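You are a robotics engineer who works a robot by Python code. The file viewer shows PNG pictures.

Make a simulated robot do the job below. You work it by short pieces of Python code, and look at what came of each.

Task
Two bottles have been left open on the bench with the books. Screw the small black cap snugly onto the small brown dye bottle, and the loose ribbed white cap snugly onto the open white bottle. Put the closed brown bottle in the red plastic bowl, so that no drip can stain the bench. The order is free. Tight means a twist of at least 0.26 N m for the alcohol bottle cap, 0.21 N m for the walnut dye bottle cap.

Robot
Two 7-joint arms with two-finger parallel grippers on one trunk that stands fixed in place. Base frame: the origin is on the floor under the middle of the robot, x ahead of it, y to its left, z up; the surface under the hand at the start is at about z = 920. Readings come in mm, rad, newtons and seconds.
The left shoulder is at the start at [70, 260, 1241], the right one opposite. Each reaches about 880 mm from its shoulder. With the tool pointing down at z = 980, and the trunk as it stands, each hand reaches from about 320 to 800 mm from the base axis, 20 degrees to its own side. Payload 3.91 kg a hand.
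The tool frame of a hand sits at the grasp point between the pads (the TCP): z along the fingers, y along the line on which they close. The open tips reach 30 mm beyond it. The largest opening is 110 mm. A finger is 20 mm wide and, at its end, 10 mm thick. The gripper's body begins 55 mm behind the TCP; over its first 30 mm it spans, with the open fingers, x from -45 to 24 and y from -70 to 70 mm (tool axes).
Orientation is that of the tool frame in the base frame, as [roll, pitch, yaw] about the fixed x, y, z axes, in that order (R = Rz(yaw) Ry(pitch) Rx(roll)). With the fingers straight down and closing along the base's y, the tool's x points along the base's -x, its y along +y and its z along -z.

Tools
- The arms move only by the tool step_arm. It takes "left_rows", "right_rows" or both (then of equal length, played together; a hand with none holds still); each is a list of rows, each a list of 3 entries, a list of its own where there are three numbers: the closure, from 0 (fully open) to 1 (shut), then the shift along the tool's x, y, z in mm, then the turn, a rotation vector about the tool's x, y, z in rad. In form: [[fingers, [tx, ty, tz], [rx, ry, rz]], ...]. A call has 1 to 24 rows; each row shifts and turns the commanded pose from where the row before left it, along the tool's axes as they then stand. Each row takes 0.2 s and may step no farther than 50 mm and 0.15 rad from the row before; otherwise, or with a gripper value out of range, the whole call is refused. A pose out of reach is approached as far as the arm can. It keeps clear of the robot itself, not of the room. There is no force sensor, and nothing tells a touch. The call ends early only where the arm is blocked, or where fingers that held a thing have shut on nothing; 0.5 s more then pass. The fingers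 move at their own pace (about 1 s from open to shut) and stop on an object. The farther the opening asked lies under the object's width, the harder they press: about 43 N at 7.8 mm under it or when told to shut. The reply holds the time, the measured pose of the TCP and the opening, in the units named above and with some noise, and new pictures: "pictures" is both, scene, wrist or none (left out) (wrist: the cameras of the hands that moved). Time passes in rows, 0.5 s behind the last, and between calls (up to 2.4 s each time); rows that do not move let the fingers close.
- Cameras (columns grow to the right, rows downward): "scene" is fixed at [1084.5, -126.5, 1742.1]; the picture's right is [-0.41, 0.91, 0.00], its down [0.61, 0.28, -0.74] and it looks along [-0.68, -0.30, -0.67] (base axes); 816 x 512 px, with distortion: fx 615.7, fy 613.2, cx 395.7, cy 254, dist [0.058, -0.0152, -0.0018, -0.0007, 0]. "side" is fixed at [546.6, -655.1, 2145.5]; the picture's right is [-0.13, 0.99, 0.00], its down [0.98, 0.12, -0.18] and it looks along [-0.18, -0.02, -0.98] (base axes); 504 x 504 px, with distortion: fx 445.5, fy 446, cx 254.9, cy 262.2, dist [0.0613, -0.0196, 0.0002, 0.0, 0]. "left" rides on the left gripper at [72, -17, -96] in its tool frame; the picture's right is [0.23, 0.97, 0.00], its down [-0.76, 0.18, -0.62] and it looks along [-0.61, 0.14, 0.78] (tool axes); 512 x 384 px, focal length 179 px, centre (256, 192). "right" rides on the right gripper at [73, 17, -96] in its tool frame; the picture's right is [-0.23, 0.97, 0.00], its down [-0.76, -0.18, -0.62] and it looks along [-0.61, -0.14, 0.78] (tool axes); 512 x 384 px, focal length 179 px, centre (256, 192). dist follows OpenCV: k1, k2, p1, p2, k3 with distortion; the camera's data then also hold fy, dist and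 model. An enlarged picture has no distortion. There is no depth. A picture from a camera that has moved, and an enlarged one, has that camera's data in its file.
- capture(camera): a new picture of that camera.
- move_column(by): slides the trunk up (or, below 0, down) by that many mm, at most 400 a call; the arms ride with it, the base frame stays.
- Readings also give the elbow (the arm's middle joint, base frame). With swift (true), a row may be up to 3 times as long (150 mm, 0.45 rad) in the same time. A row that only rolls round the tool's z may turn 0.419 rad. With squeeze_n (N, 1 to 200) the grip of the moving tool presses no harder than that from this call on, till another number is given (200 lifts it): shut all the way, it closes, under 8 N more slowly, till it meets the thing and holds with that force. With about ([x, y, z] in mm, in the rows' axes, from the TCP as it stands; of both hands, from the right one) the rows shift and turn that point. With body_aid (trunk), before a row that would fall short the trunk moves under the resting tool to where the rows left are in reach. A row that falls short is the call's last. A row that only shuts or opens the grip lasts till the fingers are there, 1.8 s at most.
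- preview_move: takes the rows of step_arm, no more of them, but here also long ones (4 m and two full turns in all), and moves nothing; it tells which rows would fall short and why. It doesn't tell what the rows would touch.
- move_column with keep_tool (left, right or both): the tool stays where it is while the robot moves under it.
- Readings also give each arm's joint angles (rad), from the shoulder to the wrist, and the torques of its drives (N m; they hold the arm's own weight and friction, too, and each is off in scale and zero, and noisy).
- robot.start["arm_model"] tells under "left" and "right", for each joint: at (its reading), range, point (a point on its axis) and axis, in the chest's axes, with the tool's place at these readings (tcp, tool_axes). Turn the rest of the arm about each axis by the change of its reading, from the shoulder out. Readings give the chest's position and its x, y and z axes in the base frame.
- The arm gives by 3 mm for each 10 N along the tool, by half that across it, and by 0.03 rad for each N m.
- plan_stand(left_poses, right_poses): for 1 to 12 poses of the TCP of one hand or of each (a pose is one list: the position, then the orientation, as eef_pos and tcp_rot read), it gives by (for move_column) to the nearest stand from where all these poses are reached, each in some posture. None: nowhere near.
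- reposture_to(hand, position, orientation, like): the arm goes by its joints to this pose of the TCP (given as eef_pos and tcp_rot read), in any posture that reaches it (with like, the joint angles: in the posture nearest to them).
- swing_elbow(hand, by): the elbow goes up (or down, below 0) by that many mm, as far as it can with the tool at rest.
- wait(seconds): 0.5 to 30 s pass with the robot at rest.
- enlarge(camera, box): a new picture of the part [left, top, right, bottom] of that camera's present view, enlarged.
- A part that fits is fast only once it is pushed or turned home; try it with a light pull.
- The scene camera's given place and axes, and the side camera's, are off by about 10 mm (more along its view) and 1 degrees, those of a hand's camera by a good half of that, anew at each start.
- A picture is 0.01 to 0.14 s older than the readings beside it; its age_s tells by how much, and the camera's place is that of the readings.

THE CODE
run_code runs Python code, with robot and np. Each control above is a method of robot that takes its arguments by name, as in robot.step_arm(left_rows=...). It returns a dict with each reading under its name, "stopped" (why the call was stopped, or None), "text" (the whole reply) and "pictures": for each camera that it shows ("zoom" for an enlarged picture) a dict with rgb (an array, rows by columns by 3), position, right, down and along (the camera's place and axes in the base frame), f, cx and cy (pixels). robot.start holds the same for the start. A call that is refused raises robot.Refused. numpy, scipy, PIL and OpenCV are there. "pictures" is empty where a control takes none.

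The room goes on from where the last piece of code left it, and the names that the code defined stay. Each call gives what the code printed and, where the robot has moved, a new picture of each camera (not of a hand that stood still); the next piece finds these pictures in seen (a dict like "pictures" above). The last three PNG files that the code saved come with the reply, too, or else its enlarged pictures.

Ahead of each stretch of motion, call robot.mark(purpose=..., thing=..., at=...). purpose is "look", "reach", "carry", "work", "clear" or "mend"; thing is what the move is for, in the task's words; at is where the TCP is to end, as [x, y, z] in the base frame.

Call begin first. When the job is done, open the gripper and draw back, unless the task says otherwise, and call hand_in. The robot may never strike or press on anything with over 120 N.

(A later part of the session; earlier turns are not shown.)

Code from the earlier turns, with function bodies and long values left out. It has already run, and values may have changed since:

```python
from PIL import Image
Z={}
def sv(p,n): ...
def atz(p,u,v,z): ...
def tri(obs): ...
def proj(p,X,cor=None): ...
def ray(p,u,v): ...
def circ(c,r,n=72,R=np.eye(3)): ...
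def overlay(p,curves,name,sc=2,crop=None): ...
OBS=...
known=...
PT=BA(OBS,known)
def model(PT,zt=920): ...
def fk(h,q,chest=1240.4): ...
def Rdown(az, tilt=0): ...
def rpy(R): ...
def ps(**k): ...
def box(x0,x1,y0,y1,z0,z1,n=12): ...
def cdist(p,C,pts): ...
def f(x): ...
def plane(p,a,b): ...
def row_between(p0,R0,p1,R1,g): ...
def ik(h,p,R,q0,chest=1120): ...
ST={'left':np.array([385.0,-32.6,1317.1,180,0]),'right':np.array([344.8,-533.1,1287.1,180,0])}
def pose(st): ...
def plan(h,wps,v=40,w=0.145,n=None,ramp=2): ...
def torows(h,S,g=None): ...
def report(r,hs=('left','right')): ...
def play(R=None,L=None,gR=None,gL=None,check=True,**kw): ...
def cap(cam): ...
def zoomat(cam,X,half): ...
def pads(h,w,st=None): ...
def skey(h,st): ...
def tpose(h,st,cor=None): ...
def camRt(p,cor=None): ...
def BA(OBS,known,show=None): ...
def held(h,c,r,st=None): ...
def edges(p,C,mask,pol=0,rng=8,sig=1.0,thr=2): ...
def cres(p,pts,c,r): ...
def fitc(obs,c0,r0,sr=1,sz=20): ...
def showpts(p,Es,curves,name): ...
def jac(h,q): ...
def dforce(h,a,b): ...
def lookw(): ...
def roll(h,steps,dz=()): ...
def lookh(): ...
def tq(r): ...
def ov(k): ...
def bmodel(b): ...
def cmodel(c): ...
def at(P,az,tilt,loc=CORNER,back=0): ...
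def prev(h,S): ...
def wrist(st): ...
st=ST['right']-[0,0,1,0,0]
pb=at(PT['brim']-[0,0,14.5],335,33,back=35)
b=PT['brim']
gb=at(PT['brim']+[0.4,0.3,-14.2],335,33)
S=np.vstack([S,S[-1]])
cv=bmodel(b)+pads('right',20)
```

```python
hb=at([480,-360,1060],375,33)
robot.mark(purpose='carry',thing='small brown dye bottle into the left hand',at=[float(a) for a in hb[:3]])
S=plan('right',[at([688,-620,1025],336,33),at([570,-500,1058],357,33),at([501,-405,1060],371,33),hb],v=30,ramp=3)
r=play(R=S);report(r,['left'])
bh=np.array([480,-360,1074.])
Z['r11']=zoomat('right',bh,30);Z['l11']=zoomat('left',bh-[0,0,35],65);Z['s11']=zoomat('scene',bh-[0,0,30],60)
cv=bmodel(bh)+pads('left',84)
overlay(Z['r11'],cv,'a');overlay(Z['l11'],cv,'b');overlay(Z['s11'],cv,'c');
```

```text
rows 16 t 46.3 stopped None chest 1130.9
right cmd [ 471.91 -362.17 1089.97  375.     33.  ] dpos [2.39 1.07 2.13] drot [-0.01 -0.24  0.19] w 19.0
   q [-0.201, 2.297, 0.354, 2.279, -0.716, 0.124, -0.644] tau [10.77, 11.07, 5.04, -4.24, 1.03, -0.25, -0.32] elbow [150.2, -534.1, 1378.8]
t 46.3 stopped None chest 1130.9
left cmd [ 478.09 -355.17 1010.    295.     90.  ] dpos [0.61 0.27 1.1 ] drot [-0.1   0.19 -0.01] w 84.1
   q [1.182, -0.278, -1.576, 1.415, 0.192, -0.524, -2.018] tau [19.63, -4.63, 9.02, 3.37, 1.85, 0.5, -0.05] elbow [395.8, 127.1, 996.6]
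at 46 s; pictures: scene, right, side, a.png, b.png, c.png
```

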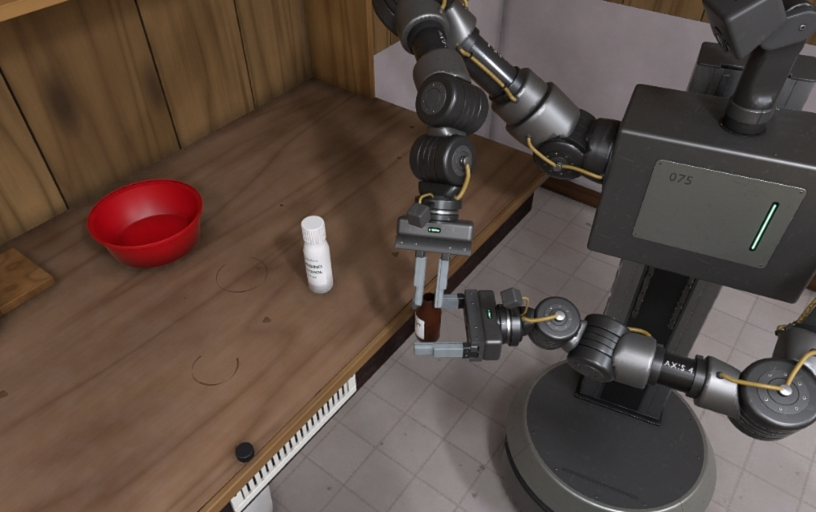

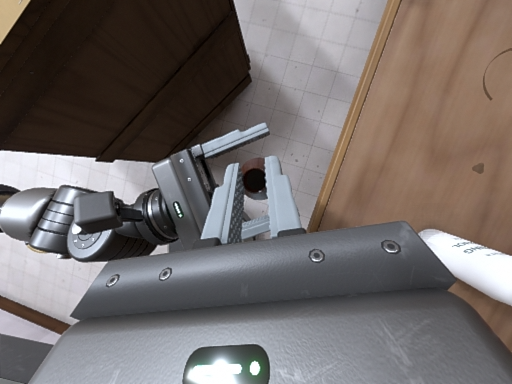

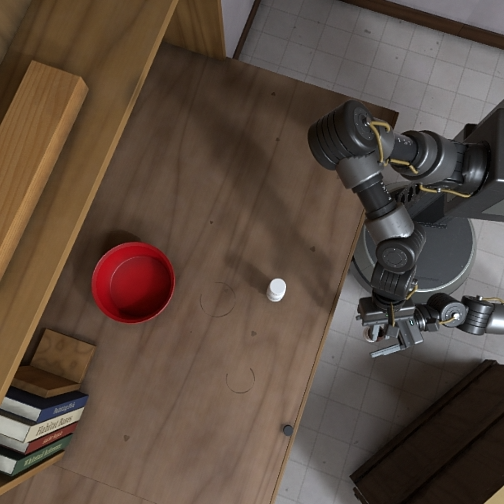

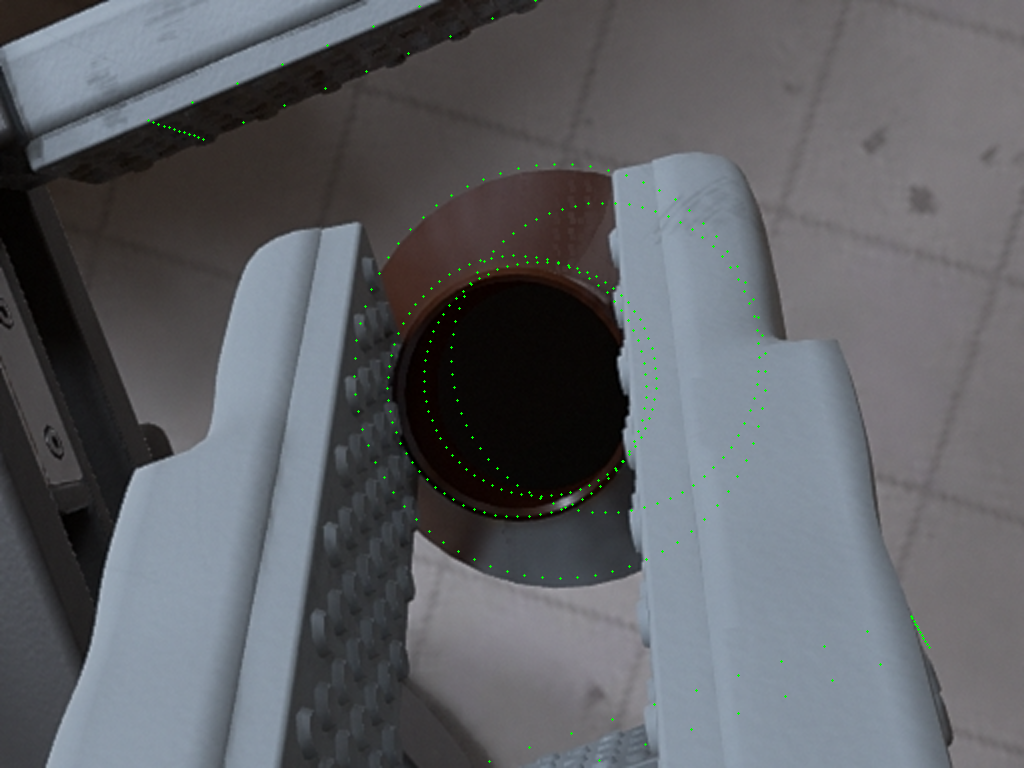

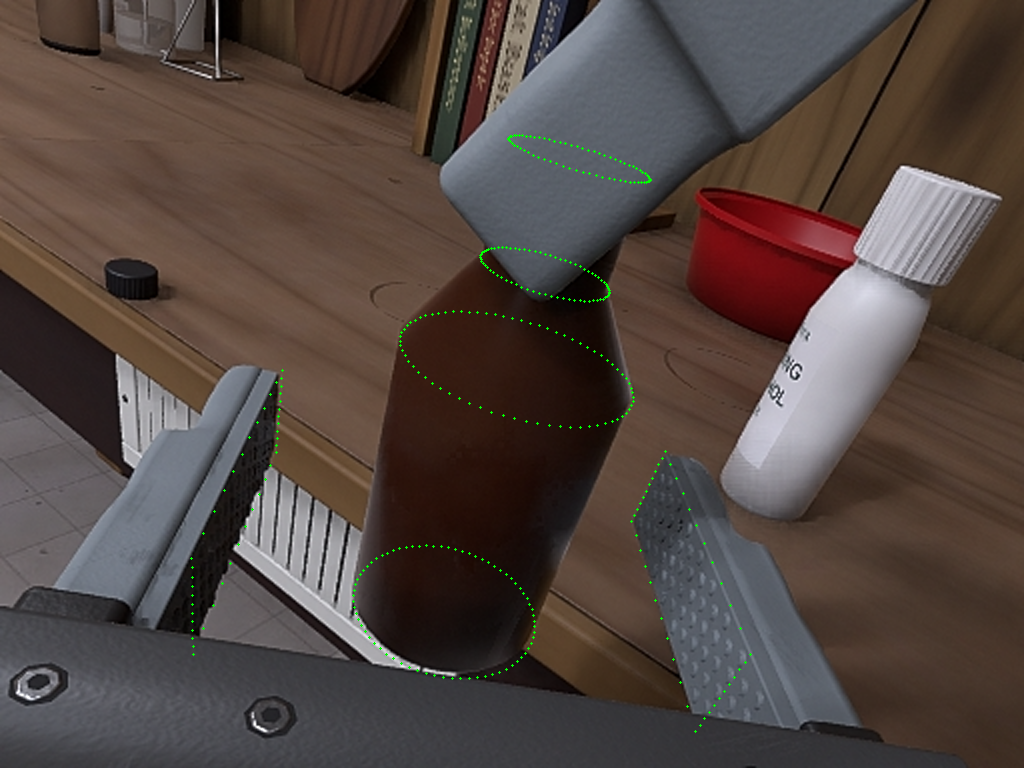

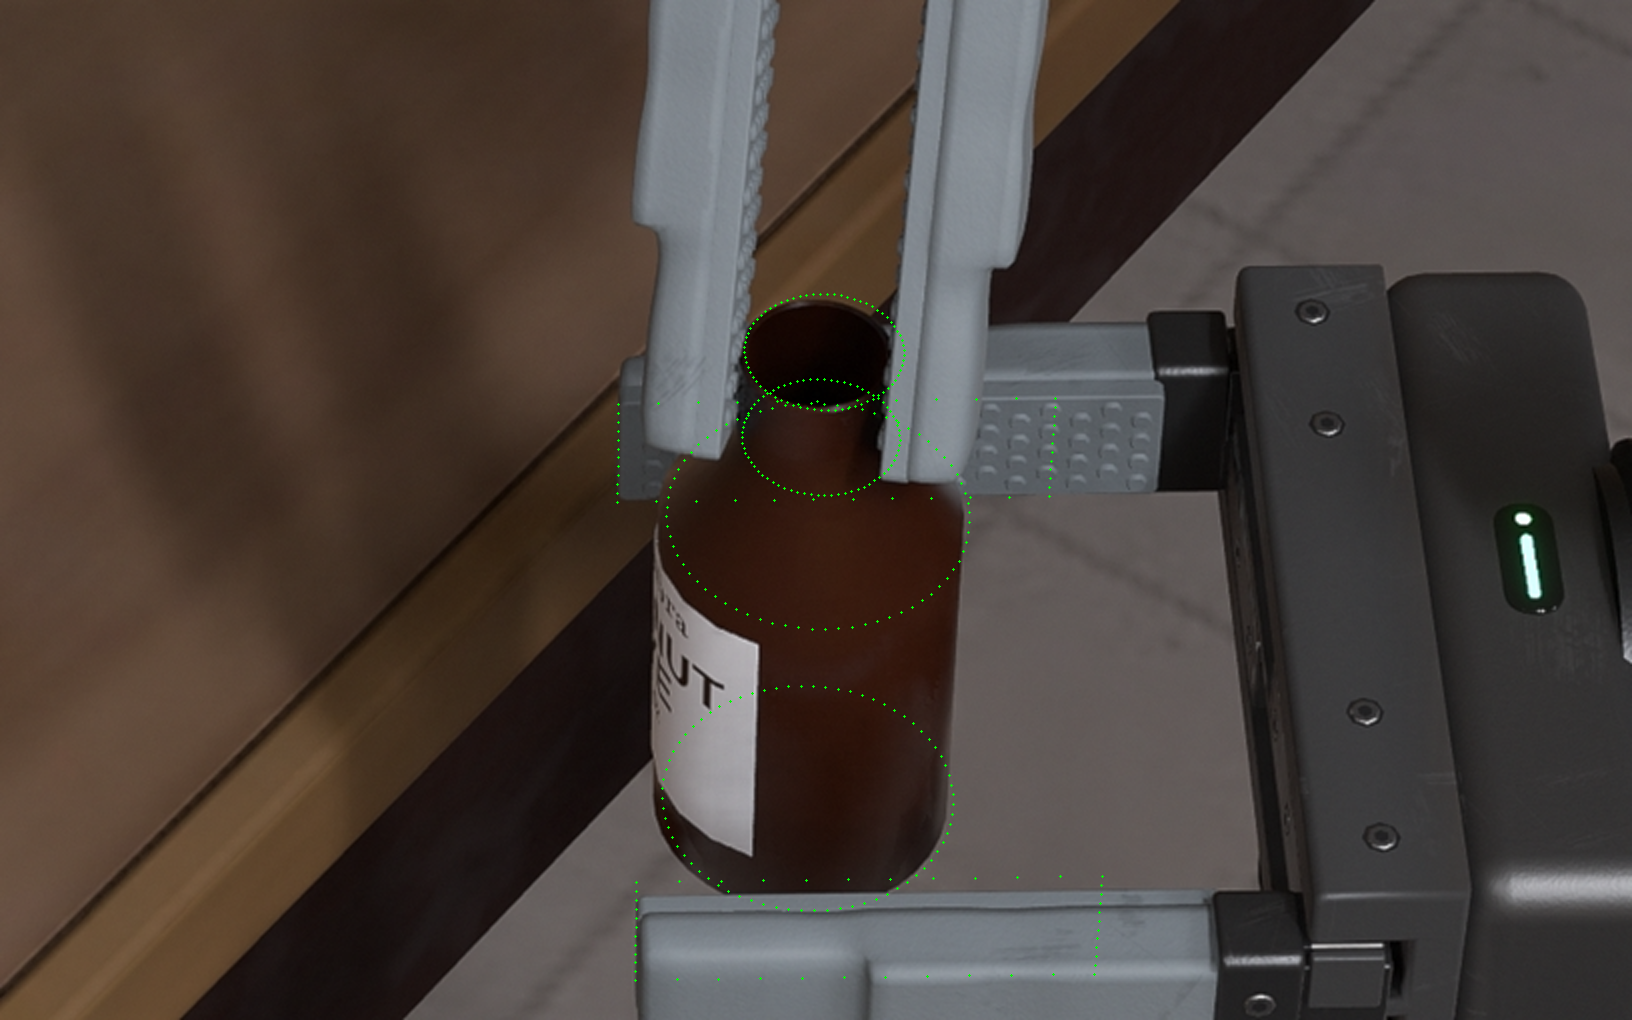

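```python
OBS['bcap'].append((Z['r9c'],252.5,197,1.5));OBS['brim'].append((Z['r9'],253,193,1.5))
BA(OBS,known,show=['bcap','brim'])
robot.mark(purpose='reach',thing='small brown dye bottle, to hold it against the twist',at=[float(a) for a in ST['left'][:3]])
r=play(L=np.array([ST['left']]),gL=0,squeeze_n=43);report(r,['right'])
assert 36<r['left_gripper_width']<42
robot.mark(purpose='clear',thing='small brown dye bottle',at=[float(a) for a in ST['right'][:3]])
r=play(R=np.array([ST['right']]),gR=50)
c=PT['bcap'];gc=at(c-[0,0,10],342,33);pc=at(c-[0,0,10],342,33,back=28)
robot.mark(purpose='reach',thing='small black cap',at=[float(a) for a in gc[:3]])
S=plan('right',[at([500,-358,1088],373,33),at([660,-480,1030],352,33),pc])
r=play(R=S)
Z['r12']=zoomat('right',c,30);Z['s12']=zoomat('scene',c,45);Z['l12']=zoomat('left',c,40)
cv=cmodel(c)+pads('right',50)
overlay(Z['r12'],cv,'a');overlay(Z['s12'],cv,'b');overlay(Z['l12'],cv,'c');
```

```text
scene [ -4.24 -11.43  -3.23] [-0.52 -0.7   0.25]
right [ 0.97 -1.93  1.01] [-0.11  0.13 -0.17]
left [ -0.47  -0.71 -10.53] [ 0.04 -0.3  -0.1 ]
side [ 4.8  -0.67 -1.29] [0.03 0.13 0.34]
dev left [0.13 0.14 0.14] [-0.05 -0.01  0.1 ]
brim [ 697.58 -630.8  1009.25] [0.44 0.45 0.56]
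bcap [ 748.51 -537.73  931.95] [0.48 0.47 0.57]
cost 17.34400281346089
rows 1 t 47.6 stopped None chest 1130.9
left cmd [ 478.09 -355.17 1010.    295.     90.  ] dpos [0.91 0.07 1.1 ] drot [-0.06  0.21  0.16] w 39.2
   q [1.182, -0.278, -1.574, 1.414, 0.19, -0.522, -2.016] tau [18.66, -4.77, 8.53, 2.6, 1.69, 0.39, -0.03] elbow [395.8, 127.1, 996.6]
t 47.6 stopped None chest 1130.9
right cmd [ 471.91 -362.17 1089.97  375.     33.  ] dpos [2.39 1.27 2.33] drot [ 0.04 -0.23  0.17] w 19.0
   q [-0.199, 2.297, 0.356, 2.279, -0.716, 0.124, -0.642] tau [10.88, 11.87, 4.91, -3.94, 1.19, -0.3, -0.26] elbow [150.2, -534.1, 1378.8]
rows 1 t 48.4 stopped None chest 1130.9
right cmd [ 471.91 -362.17 1089.97  375.     33.  ] dpos [2.59 0.97 2.03] drot [ 0.04 -0.23  0.17] w 50.0
   q [-0.201, 2.297, 0.354, 2.278, -0.716, 0.124, -0.644] tau [10.81, 10.71, 4.69, -3.57, 0.97, -0.28, -0.27] elbow [150.2, -534.1, 1378.8]
rows 12 t 51.3 stopped None chest 1132.7
right cmd [ 726.04 -530.42  975.41  342.     33.  ] dpos [-0.44  0.72 -1.21] drot [0.13 0.32 0.37] w 50.0
   q [-1.058, 2.51, 0.497, 1.126, -0.627, 0.237, -0.618] tau [24.68, 6.12, 3.49, -4.34, 0.94, -0.33, -0.24] elbow [355.1, -471.2, 1263.1]
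at 51 s; pictures: scene, right, left, side, a.png, b.png, c.png
```

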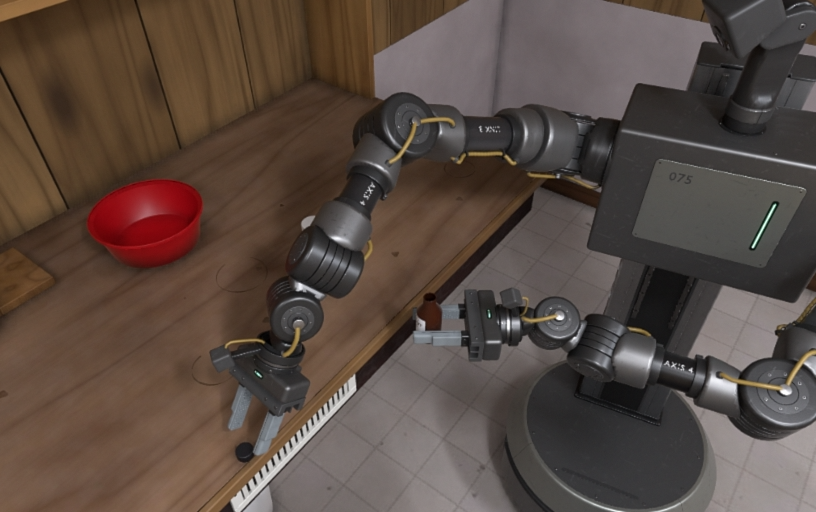

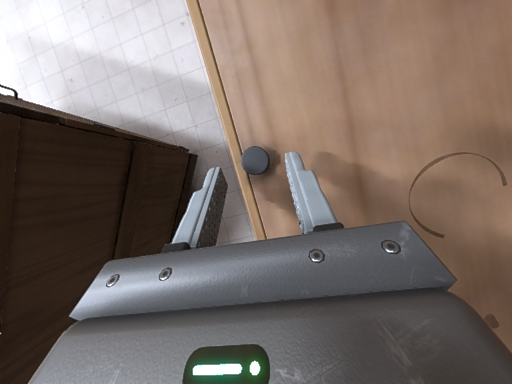

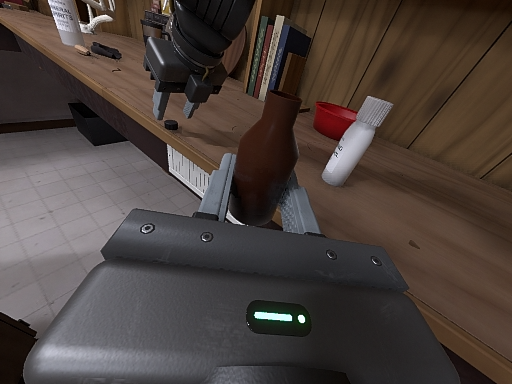

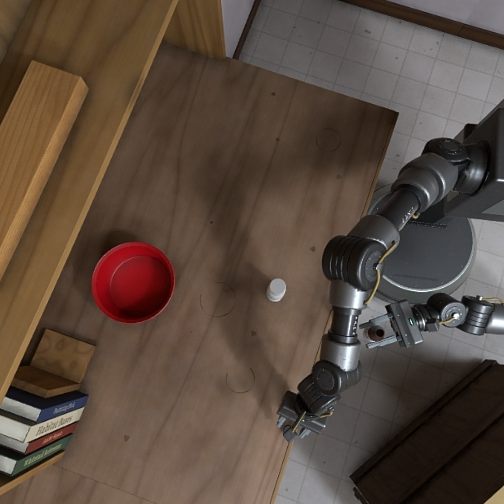

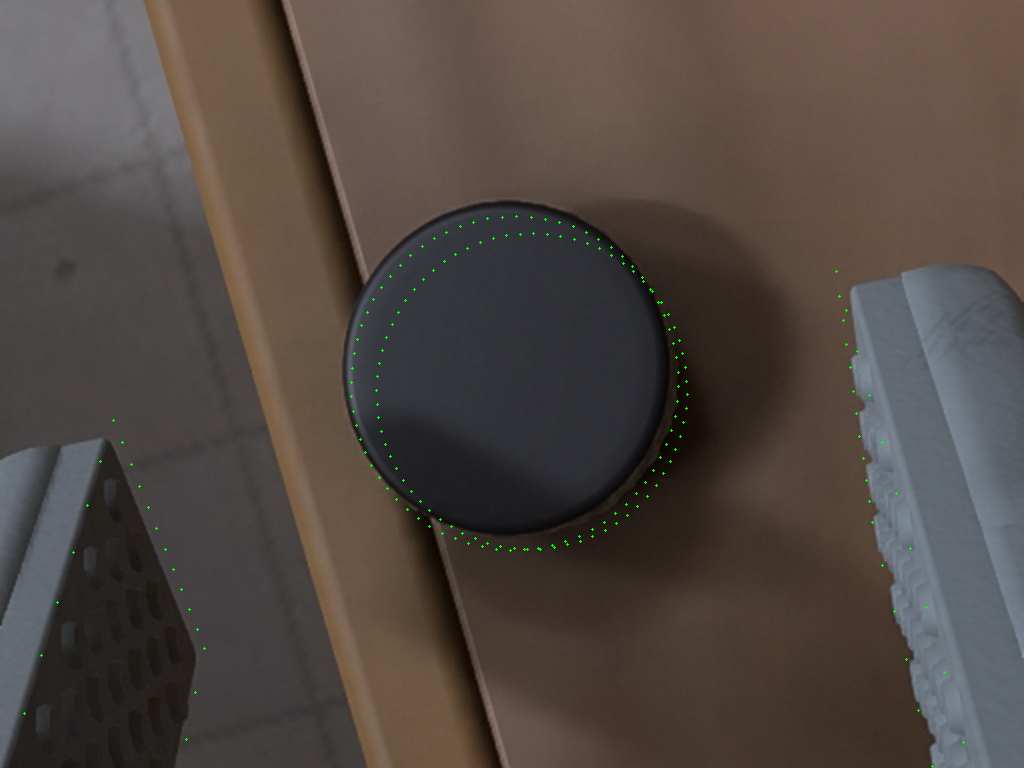

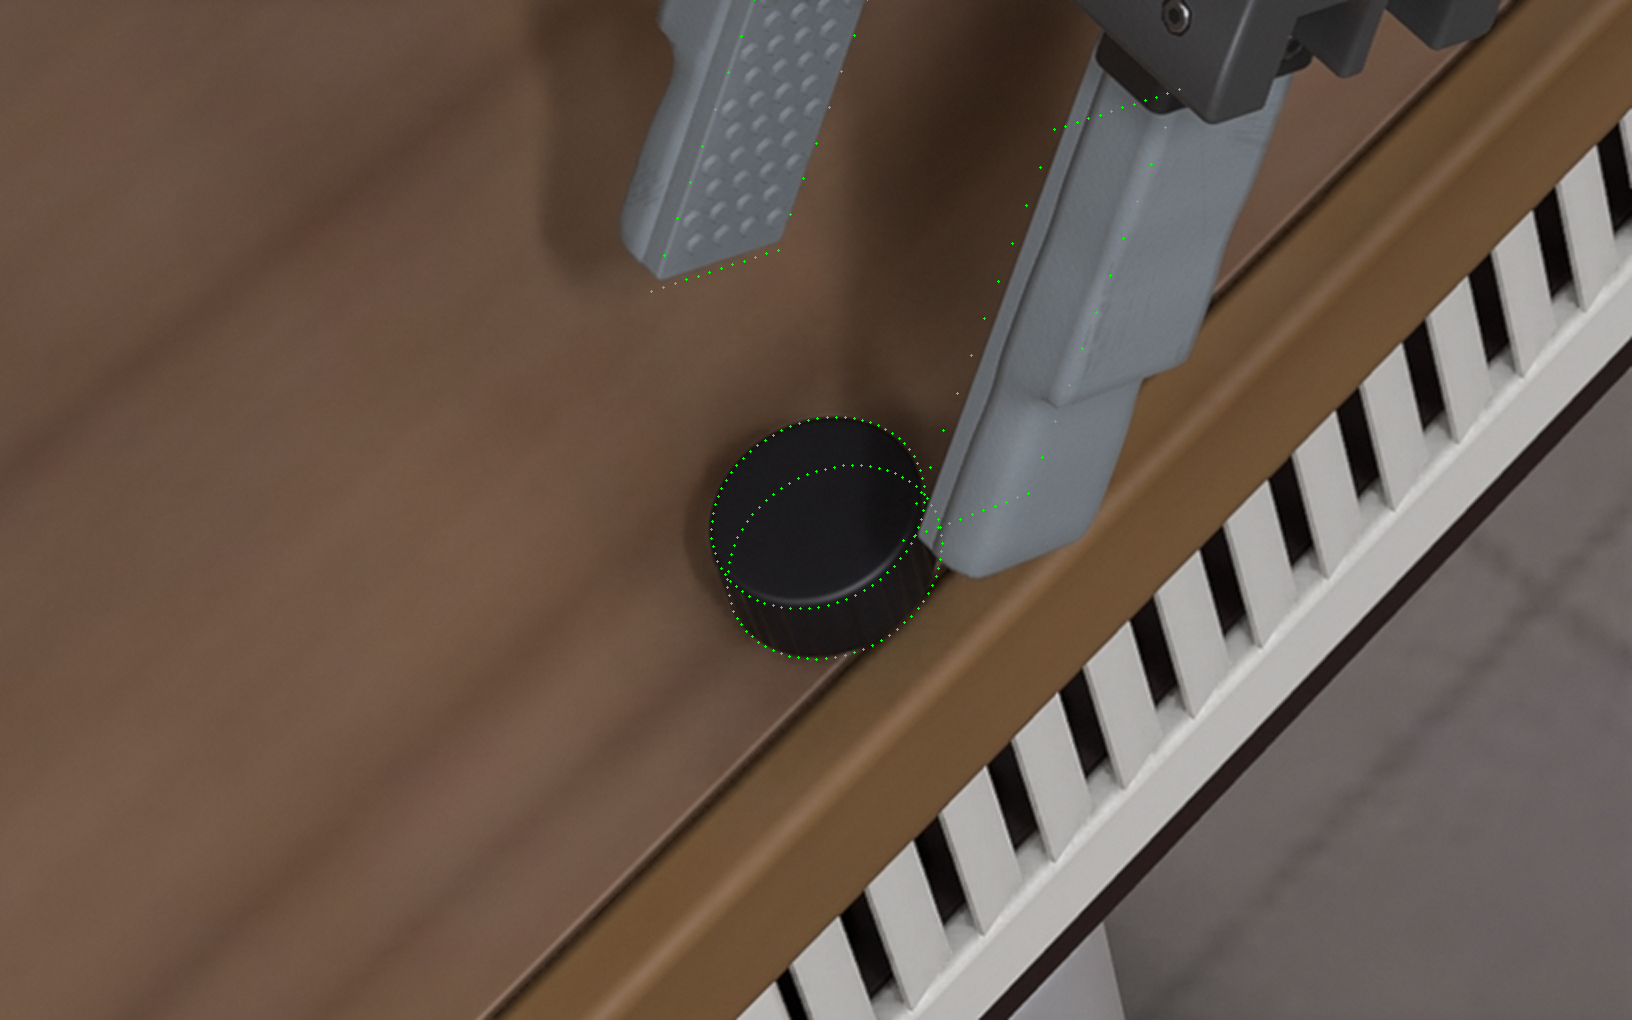

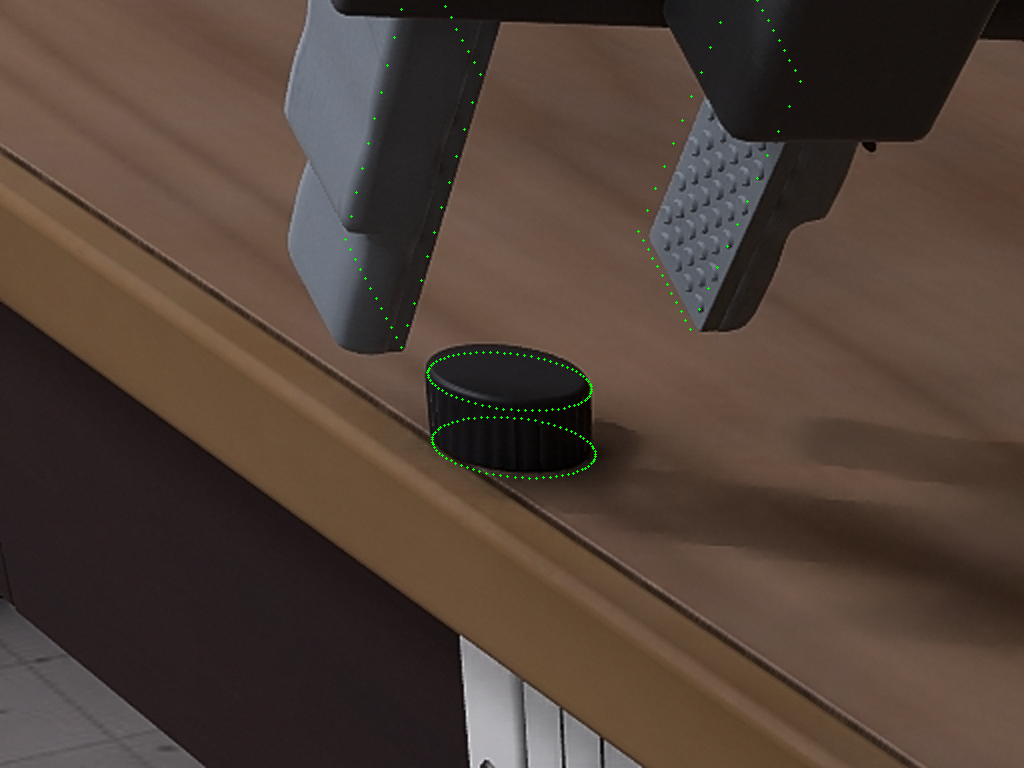

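```python
gc=at([c[0]+1.25,c[1],922.8],342,33)
rfree=r
S=plan('right',[gc],v=14);S=np.vstack([S,S[-1]])
r=play(R=S,gR=[50]*(len(S)-3)+[42,42,0],squeeze_n=25)
print(dforce('right',rfree,r))
Z['r13']=zoomat('right',c,30);Z['l13']=zoomat('left',c,40)
Z['l13b']=zoomat('left',bh-[0,0,30],55);Z['s13b']=zoomat('scene',bh-[0,0,30],50);Z['t13b']=zoomat('side',bh,50)
cv=cmodel(c)+pads('right',26)
Image.fromarray(np.hstack([overlay(Z['r13'],cv,None),overlay(Z['l13'],cv,None)])).resize((1536,576)).save('a.png')
overlay(Z['l13b'],bmodel(bh),'b');overlay(Z['s13b'],bmodel(bh),'c');
```

```text
rows 5 t 53.6 stopped None chest 1132.7
right cmd [ 741.8  -535.14  952.77  342.     33.  ] dpos [0.1  0.94 0.43] drot [0.22 0.29 0.26] w 25.5
   q [-1.147, 2.543, 0.501, 1.009, -0.579, 0.279, -0.621] tau [25.25, 5.6, 2.43, -5.07, 0.96, -0.38, -0.25] elbow [373.4, -462.0, 1239.9]
[-0.07 -1.61  0.73]
at 54 s; pictures: scene, right, side, a.png, b.png, c.png
```

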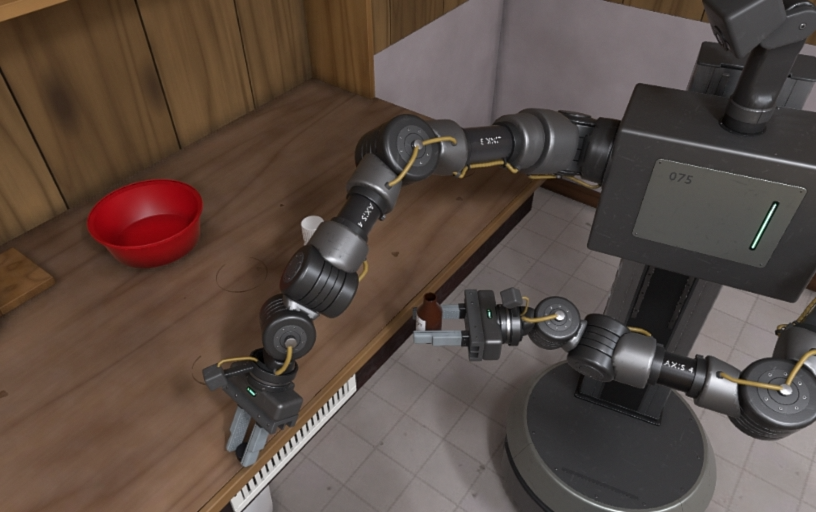

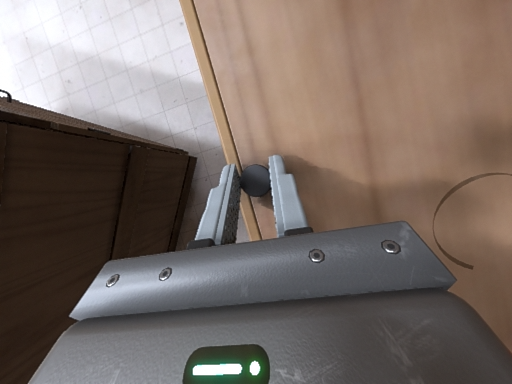

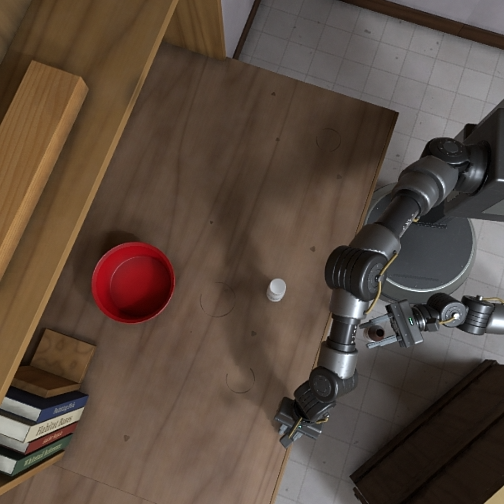

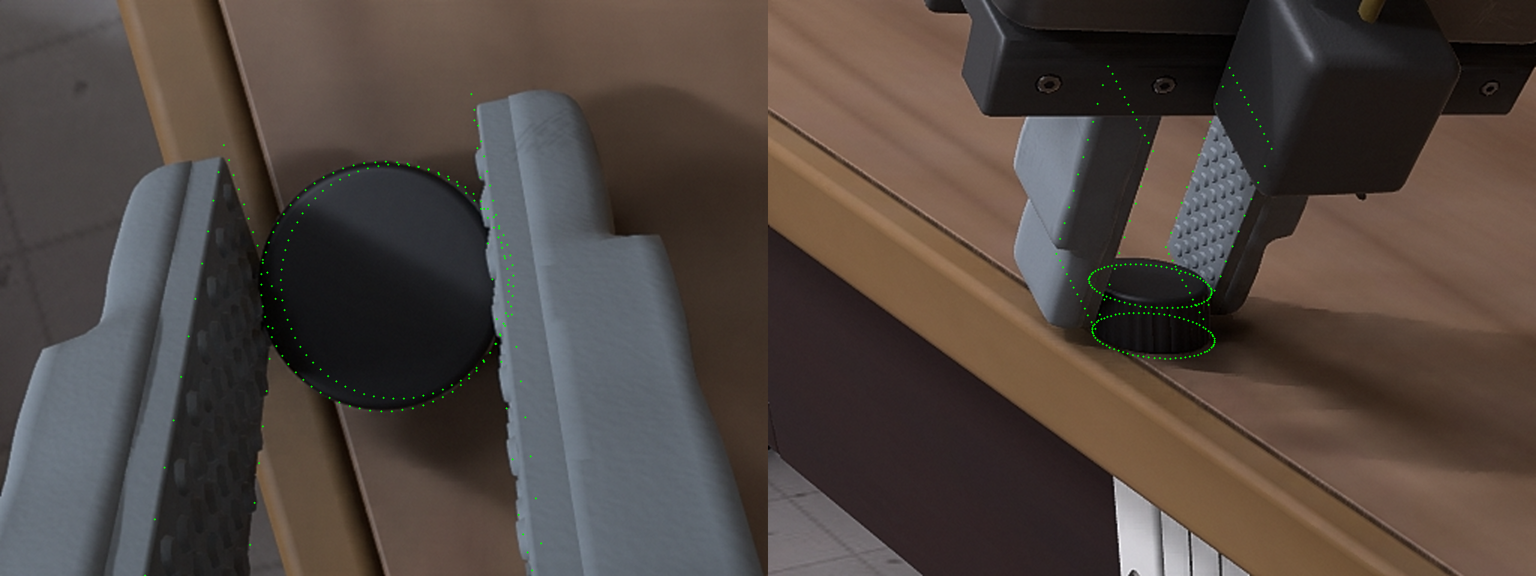

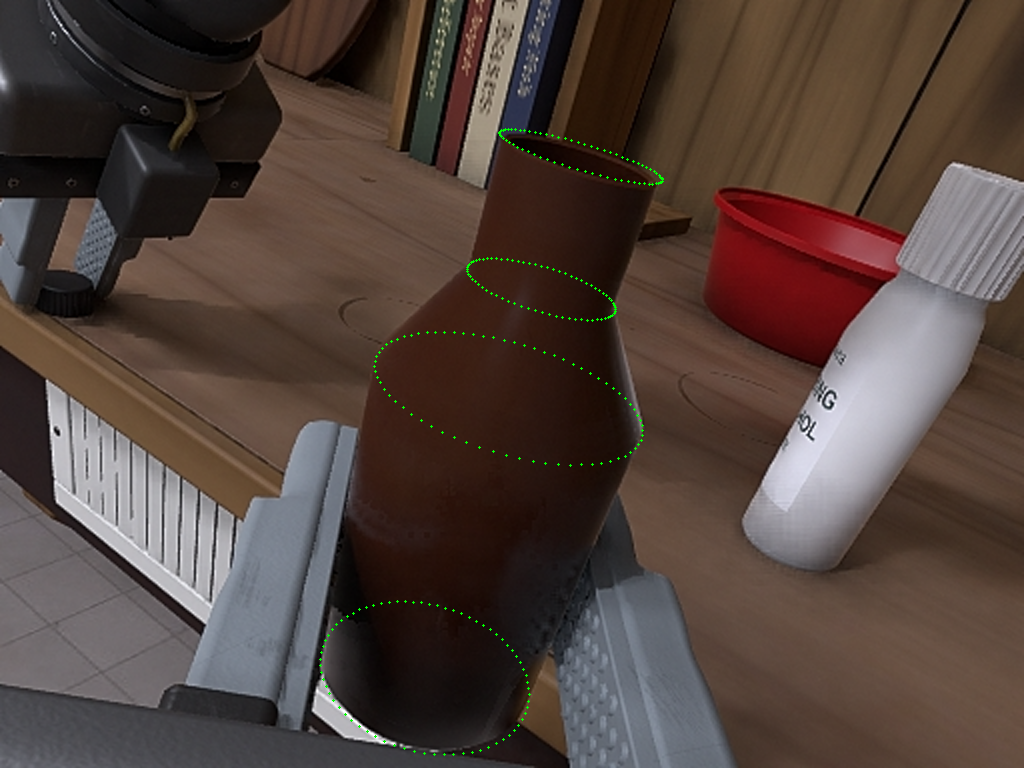

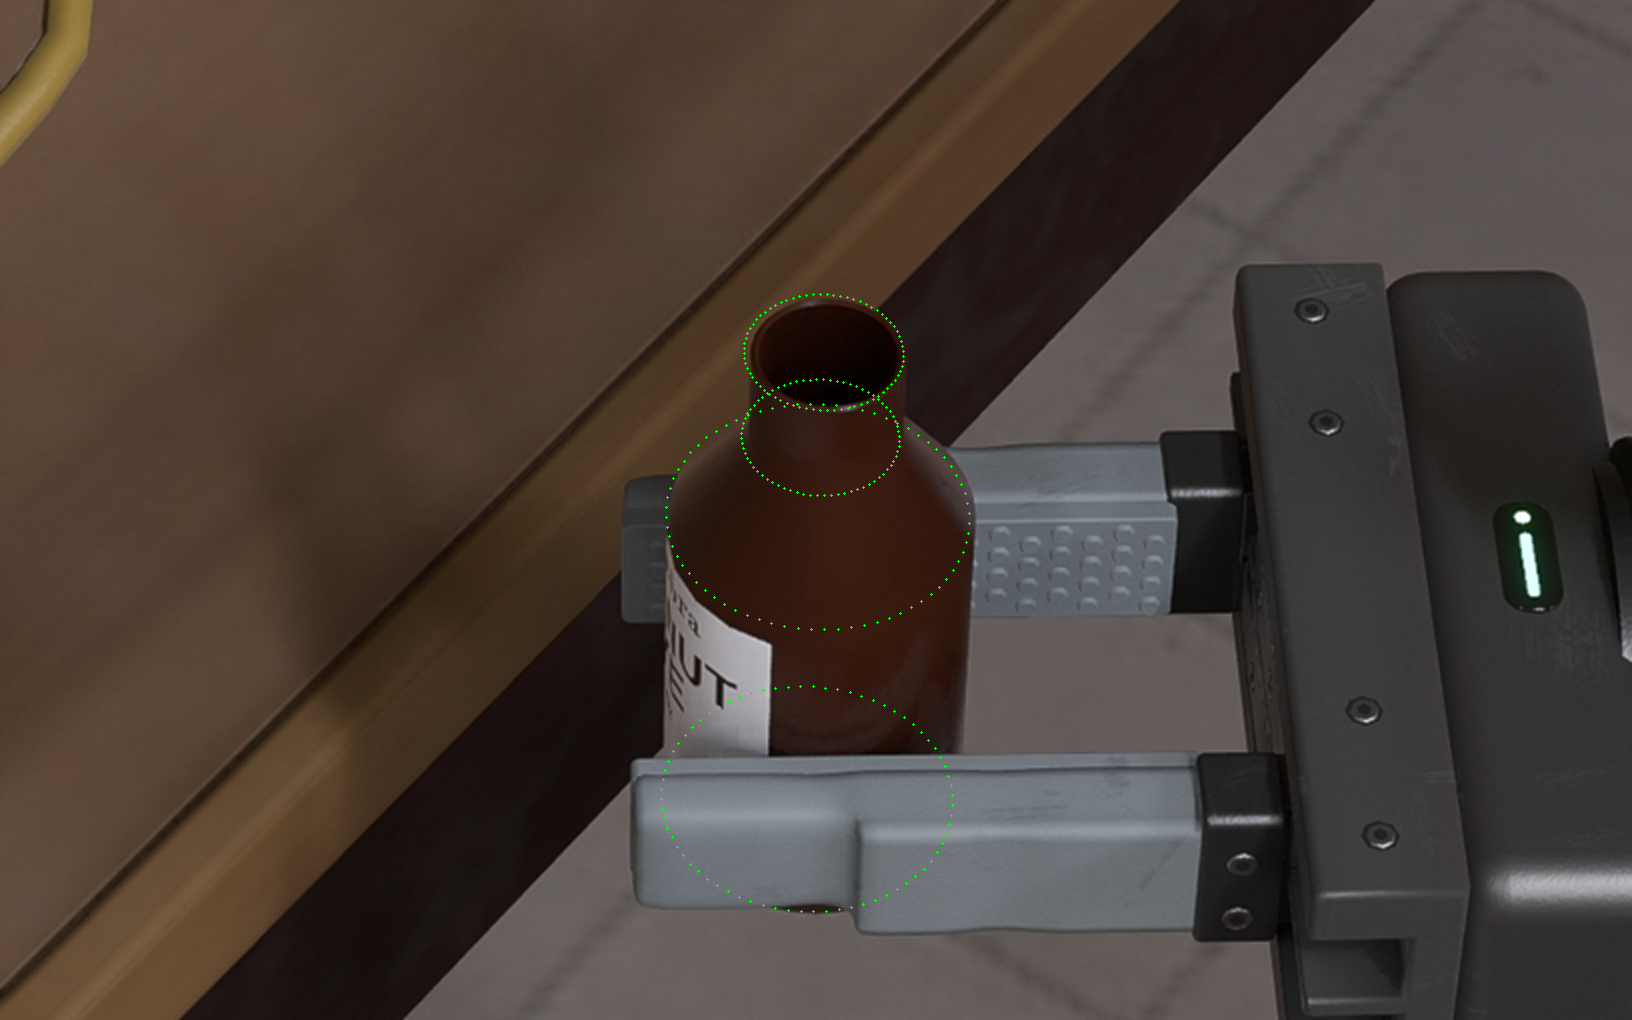

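```python
p,R=pose(ST['right']);CAPLOC=R.T@(c-[0,0,12.0]-p);CAPLOC[1]=0;print(CAPLOC)
bh=np.array([479.9,-359.6,1074.])
robot.mark(purpose='carry',thing='small black cap onto the brown dye bottle',at=[float(a) for a in at(bh-[0,0,8],415,33,CAPLOC)[:3]])
S=plan('right',[at([735,-528,965],344,33,CAPLOC),at([560,-405,1095],392,33,CAPLOC),at([490,-365,1096],412,33,CAPLOC),at(bh+[0,0,9],415,33,CAPLOC)])
r=play(R=S);report(r,['left'])
def capnow():
    p,R=pose(ST['right']);return p+R@CAPLOC+[0,0,12.3]
def lookb(cv=None):
    a=zoomat('right',bh,30);l=zoomat('left',bh+[0,0,2],25);s_=zoomat('scene',bh,30)
    if cv is None: cv=bmodel(bh)[:3]+cmodel(capnow())
    overlay(a,cv,'a');overlay(l,cv,'b');overlay(s_,cv,'c',sc=3,crop=[240,130,580,400]);return a,l,s_
B1=lookb()
```

```text
[-11.85   0.    31.44]
rows 13 t 56.8 stopped None chest 1132.4
right cmd [ 475.78 -365.49 1115.82  415.     33.  ] dpos [-2.18 -0.21  1.28] drot [0.27 0.08 0.2 ] w 25.5
   q [-0.23, 2.173, 0.396, 2.011, -0.696, 0.621, -1.447] tau [11.24, 13.97, 5.74, -3.84, 1.28, 0.08, -0.31] elbow [148.4, -563.1, 1342.9]
t 56.8 stopped None chest 1132.4
left cmd [ 478.09 -355.17 1010.    295.     90.  ] dpos [0.31 0.47 1.1 ] drot [-0.02  0.22  0.05] w 39.1
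   q [1.182, -0.276, -1.574, 1.417, 0.19, -0.525, -2.016] tau [19.45, -5.09, 9.31, 3.25, 1.98, 0.56, -0.02] elbow [401.0, 127.0, 995.3]
at 57 s; pictures: scene, right, side, a.png, b.png, c.png
```

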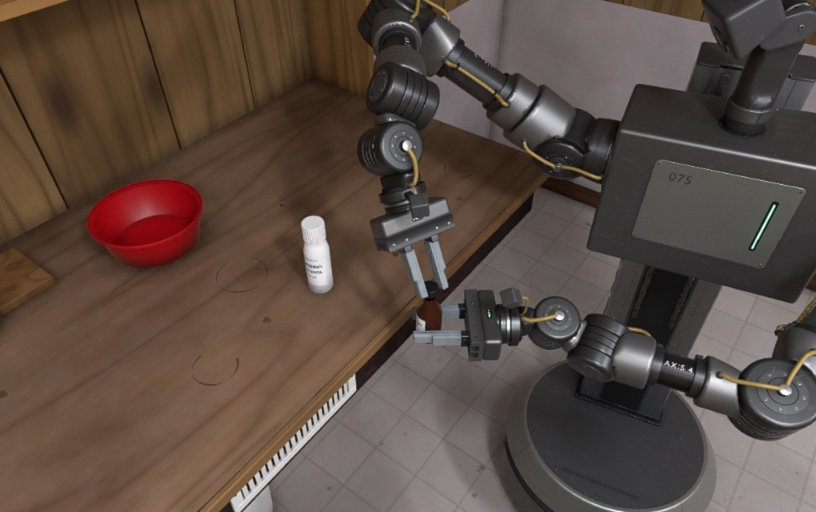

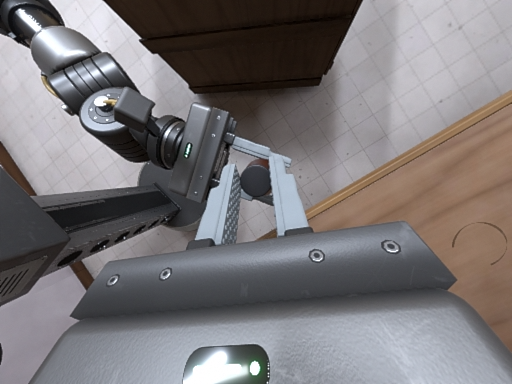

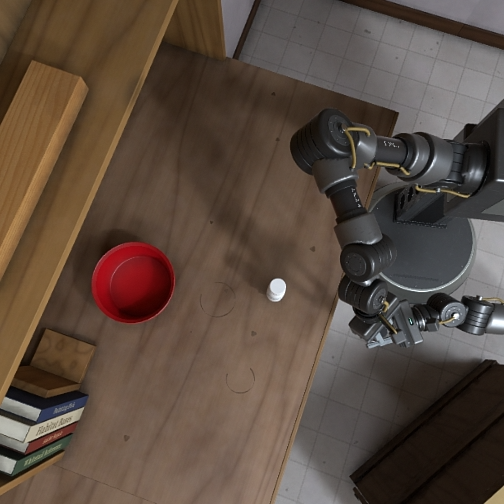

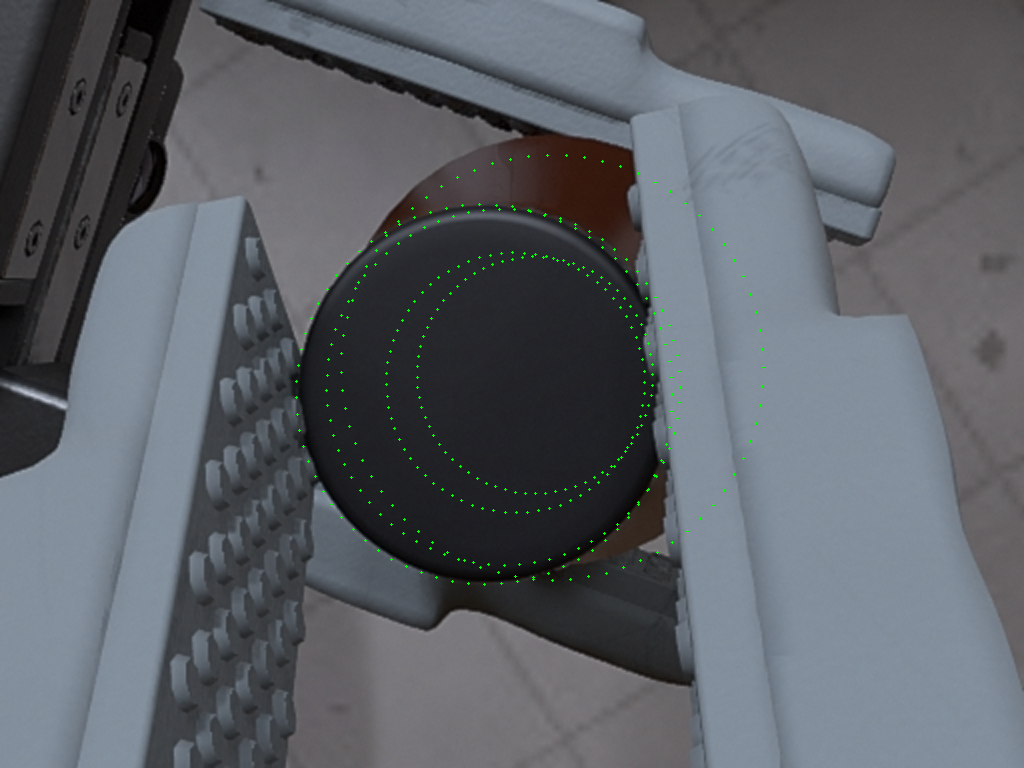

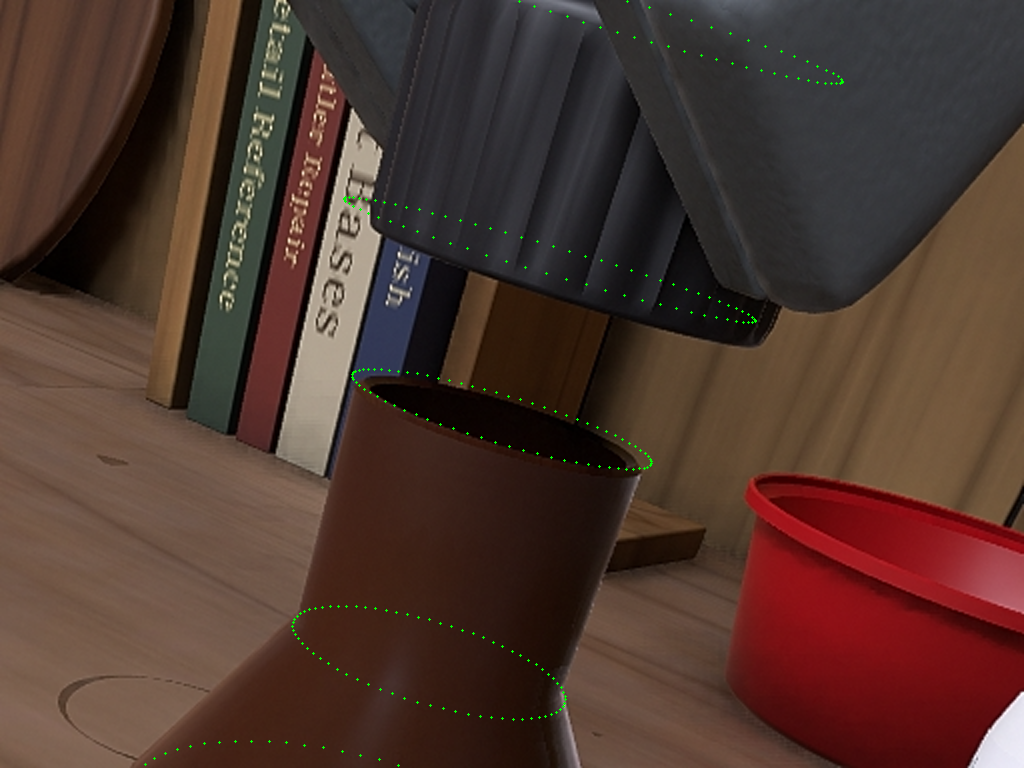

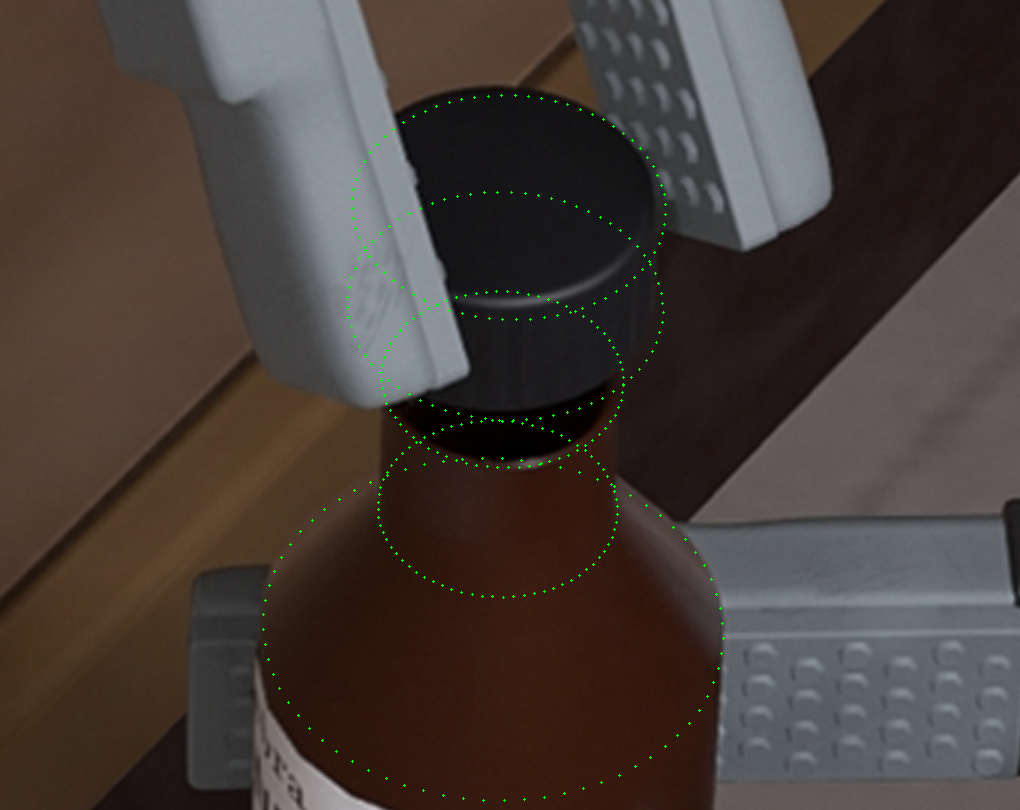

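```python
rfree=r;off=np.array([1.75,1.1,0])
S=plan('right',[at(bh+off+[0,0,4],415,33,CAPLOC),at(bh+off+[0,0,-8.5],415,33,CAPLOC)],v=5,ramp=1)
r=play(R=S);report(r,['left']);print(dforce('right',rfree,r),dforce('left',rfree,r))
B2=lookb(bmodel(bh)[:3]+cmodel(bh+[0,0,3.8]))
```

```text
rows 5 t 58.1 stopped None chest 1132.4
right cmd [ 477.53 -364.39 1098.32  415.     33.  ] dpos [0.57 0.19 5.48] drot [ 0.37 -0.17  0.23] w 25.5
   q [-0.258, 2.164, 0.391, 2.021, -0.674, 0.586, -1.45] tau [6.38, 12.86, 1.84, -0.62, -0.33, 0.25, -0.32] elbow [154.4, -565.5, 1339.0]
t 58.1 stopped None chest 1132.4
left cmd [ 478.09 -355.17 1010.    295.     90.  ] dpos [ 1.51  0.97 -3.7 ] drot [0.28 0.18 0.16] w 39.1
   q [1.178, -0.276, -1.58, 1.414, 0.192, -0.524, -2.019] tau [25.18, -8.86, 15.42, 6.57, 4.94, 1.89, 0.06] elbow [399.5, 125.7, 997.8]
[ -1.55   0.72 -12.04] [-1.68  1.42 14.54]
at 58 s; pictures: scene, right, left, side, a.png, b.png, c.png
```

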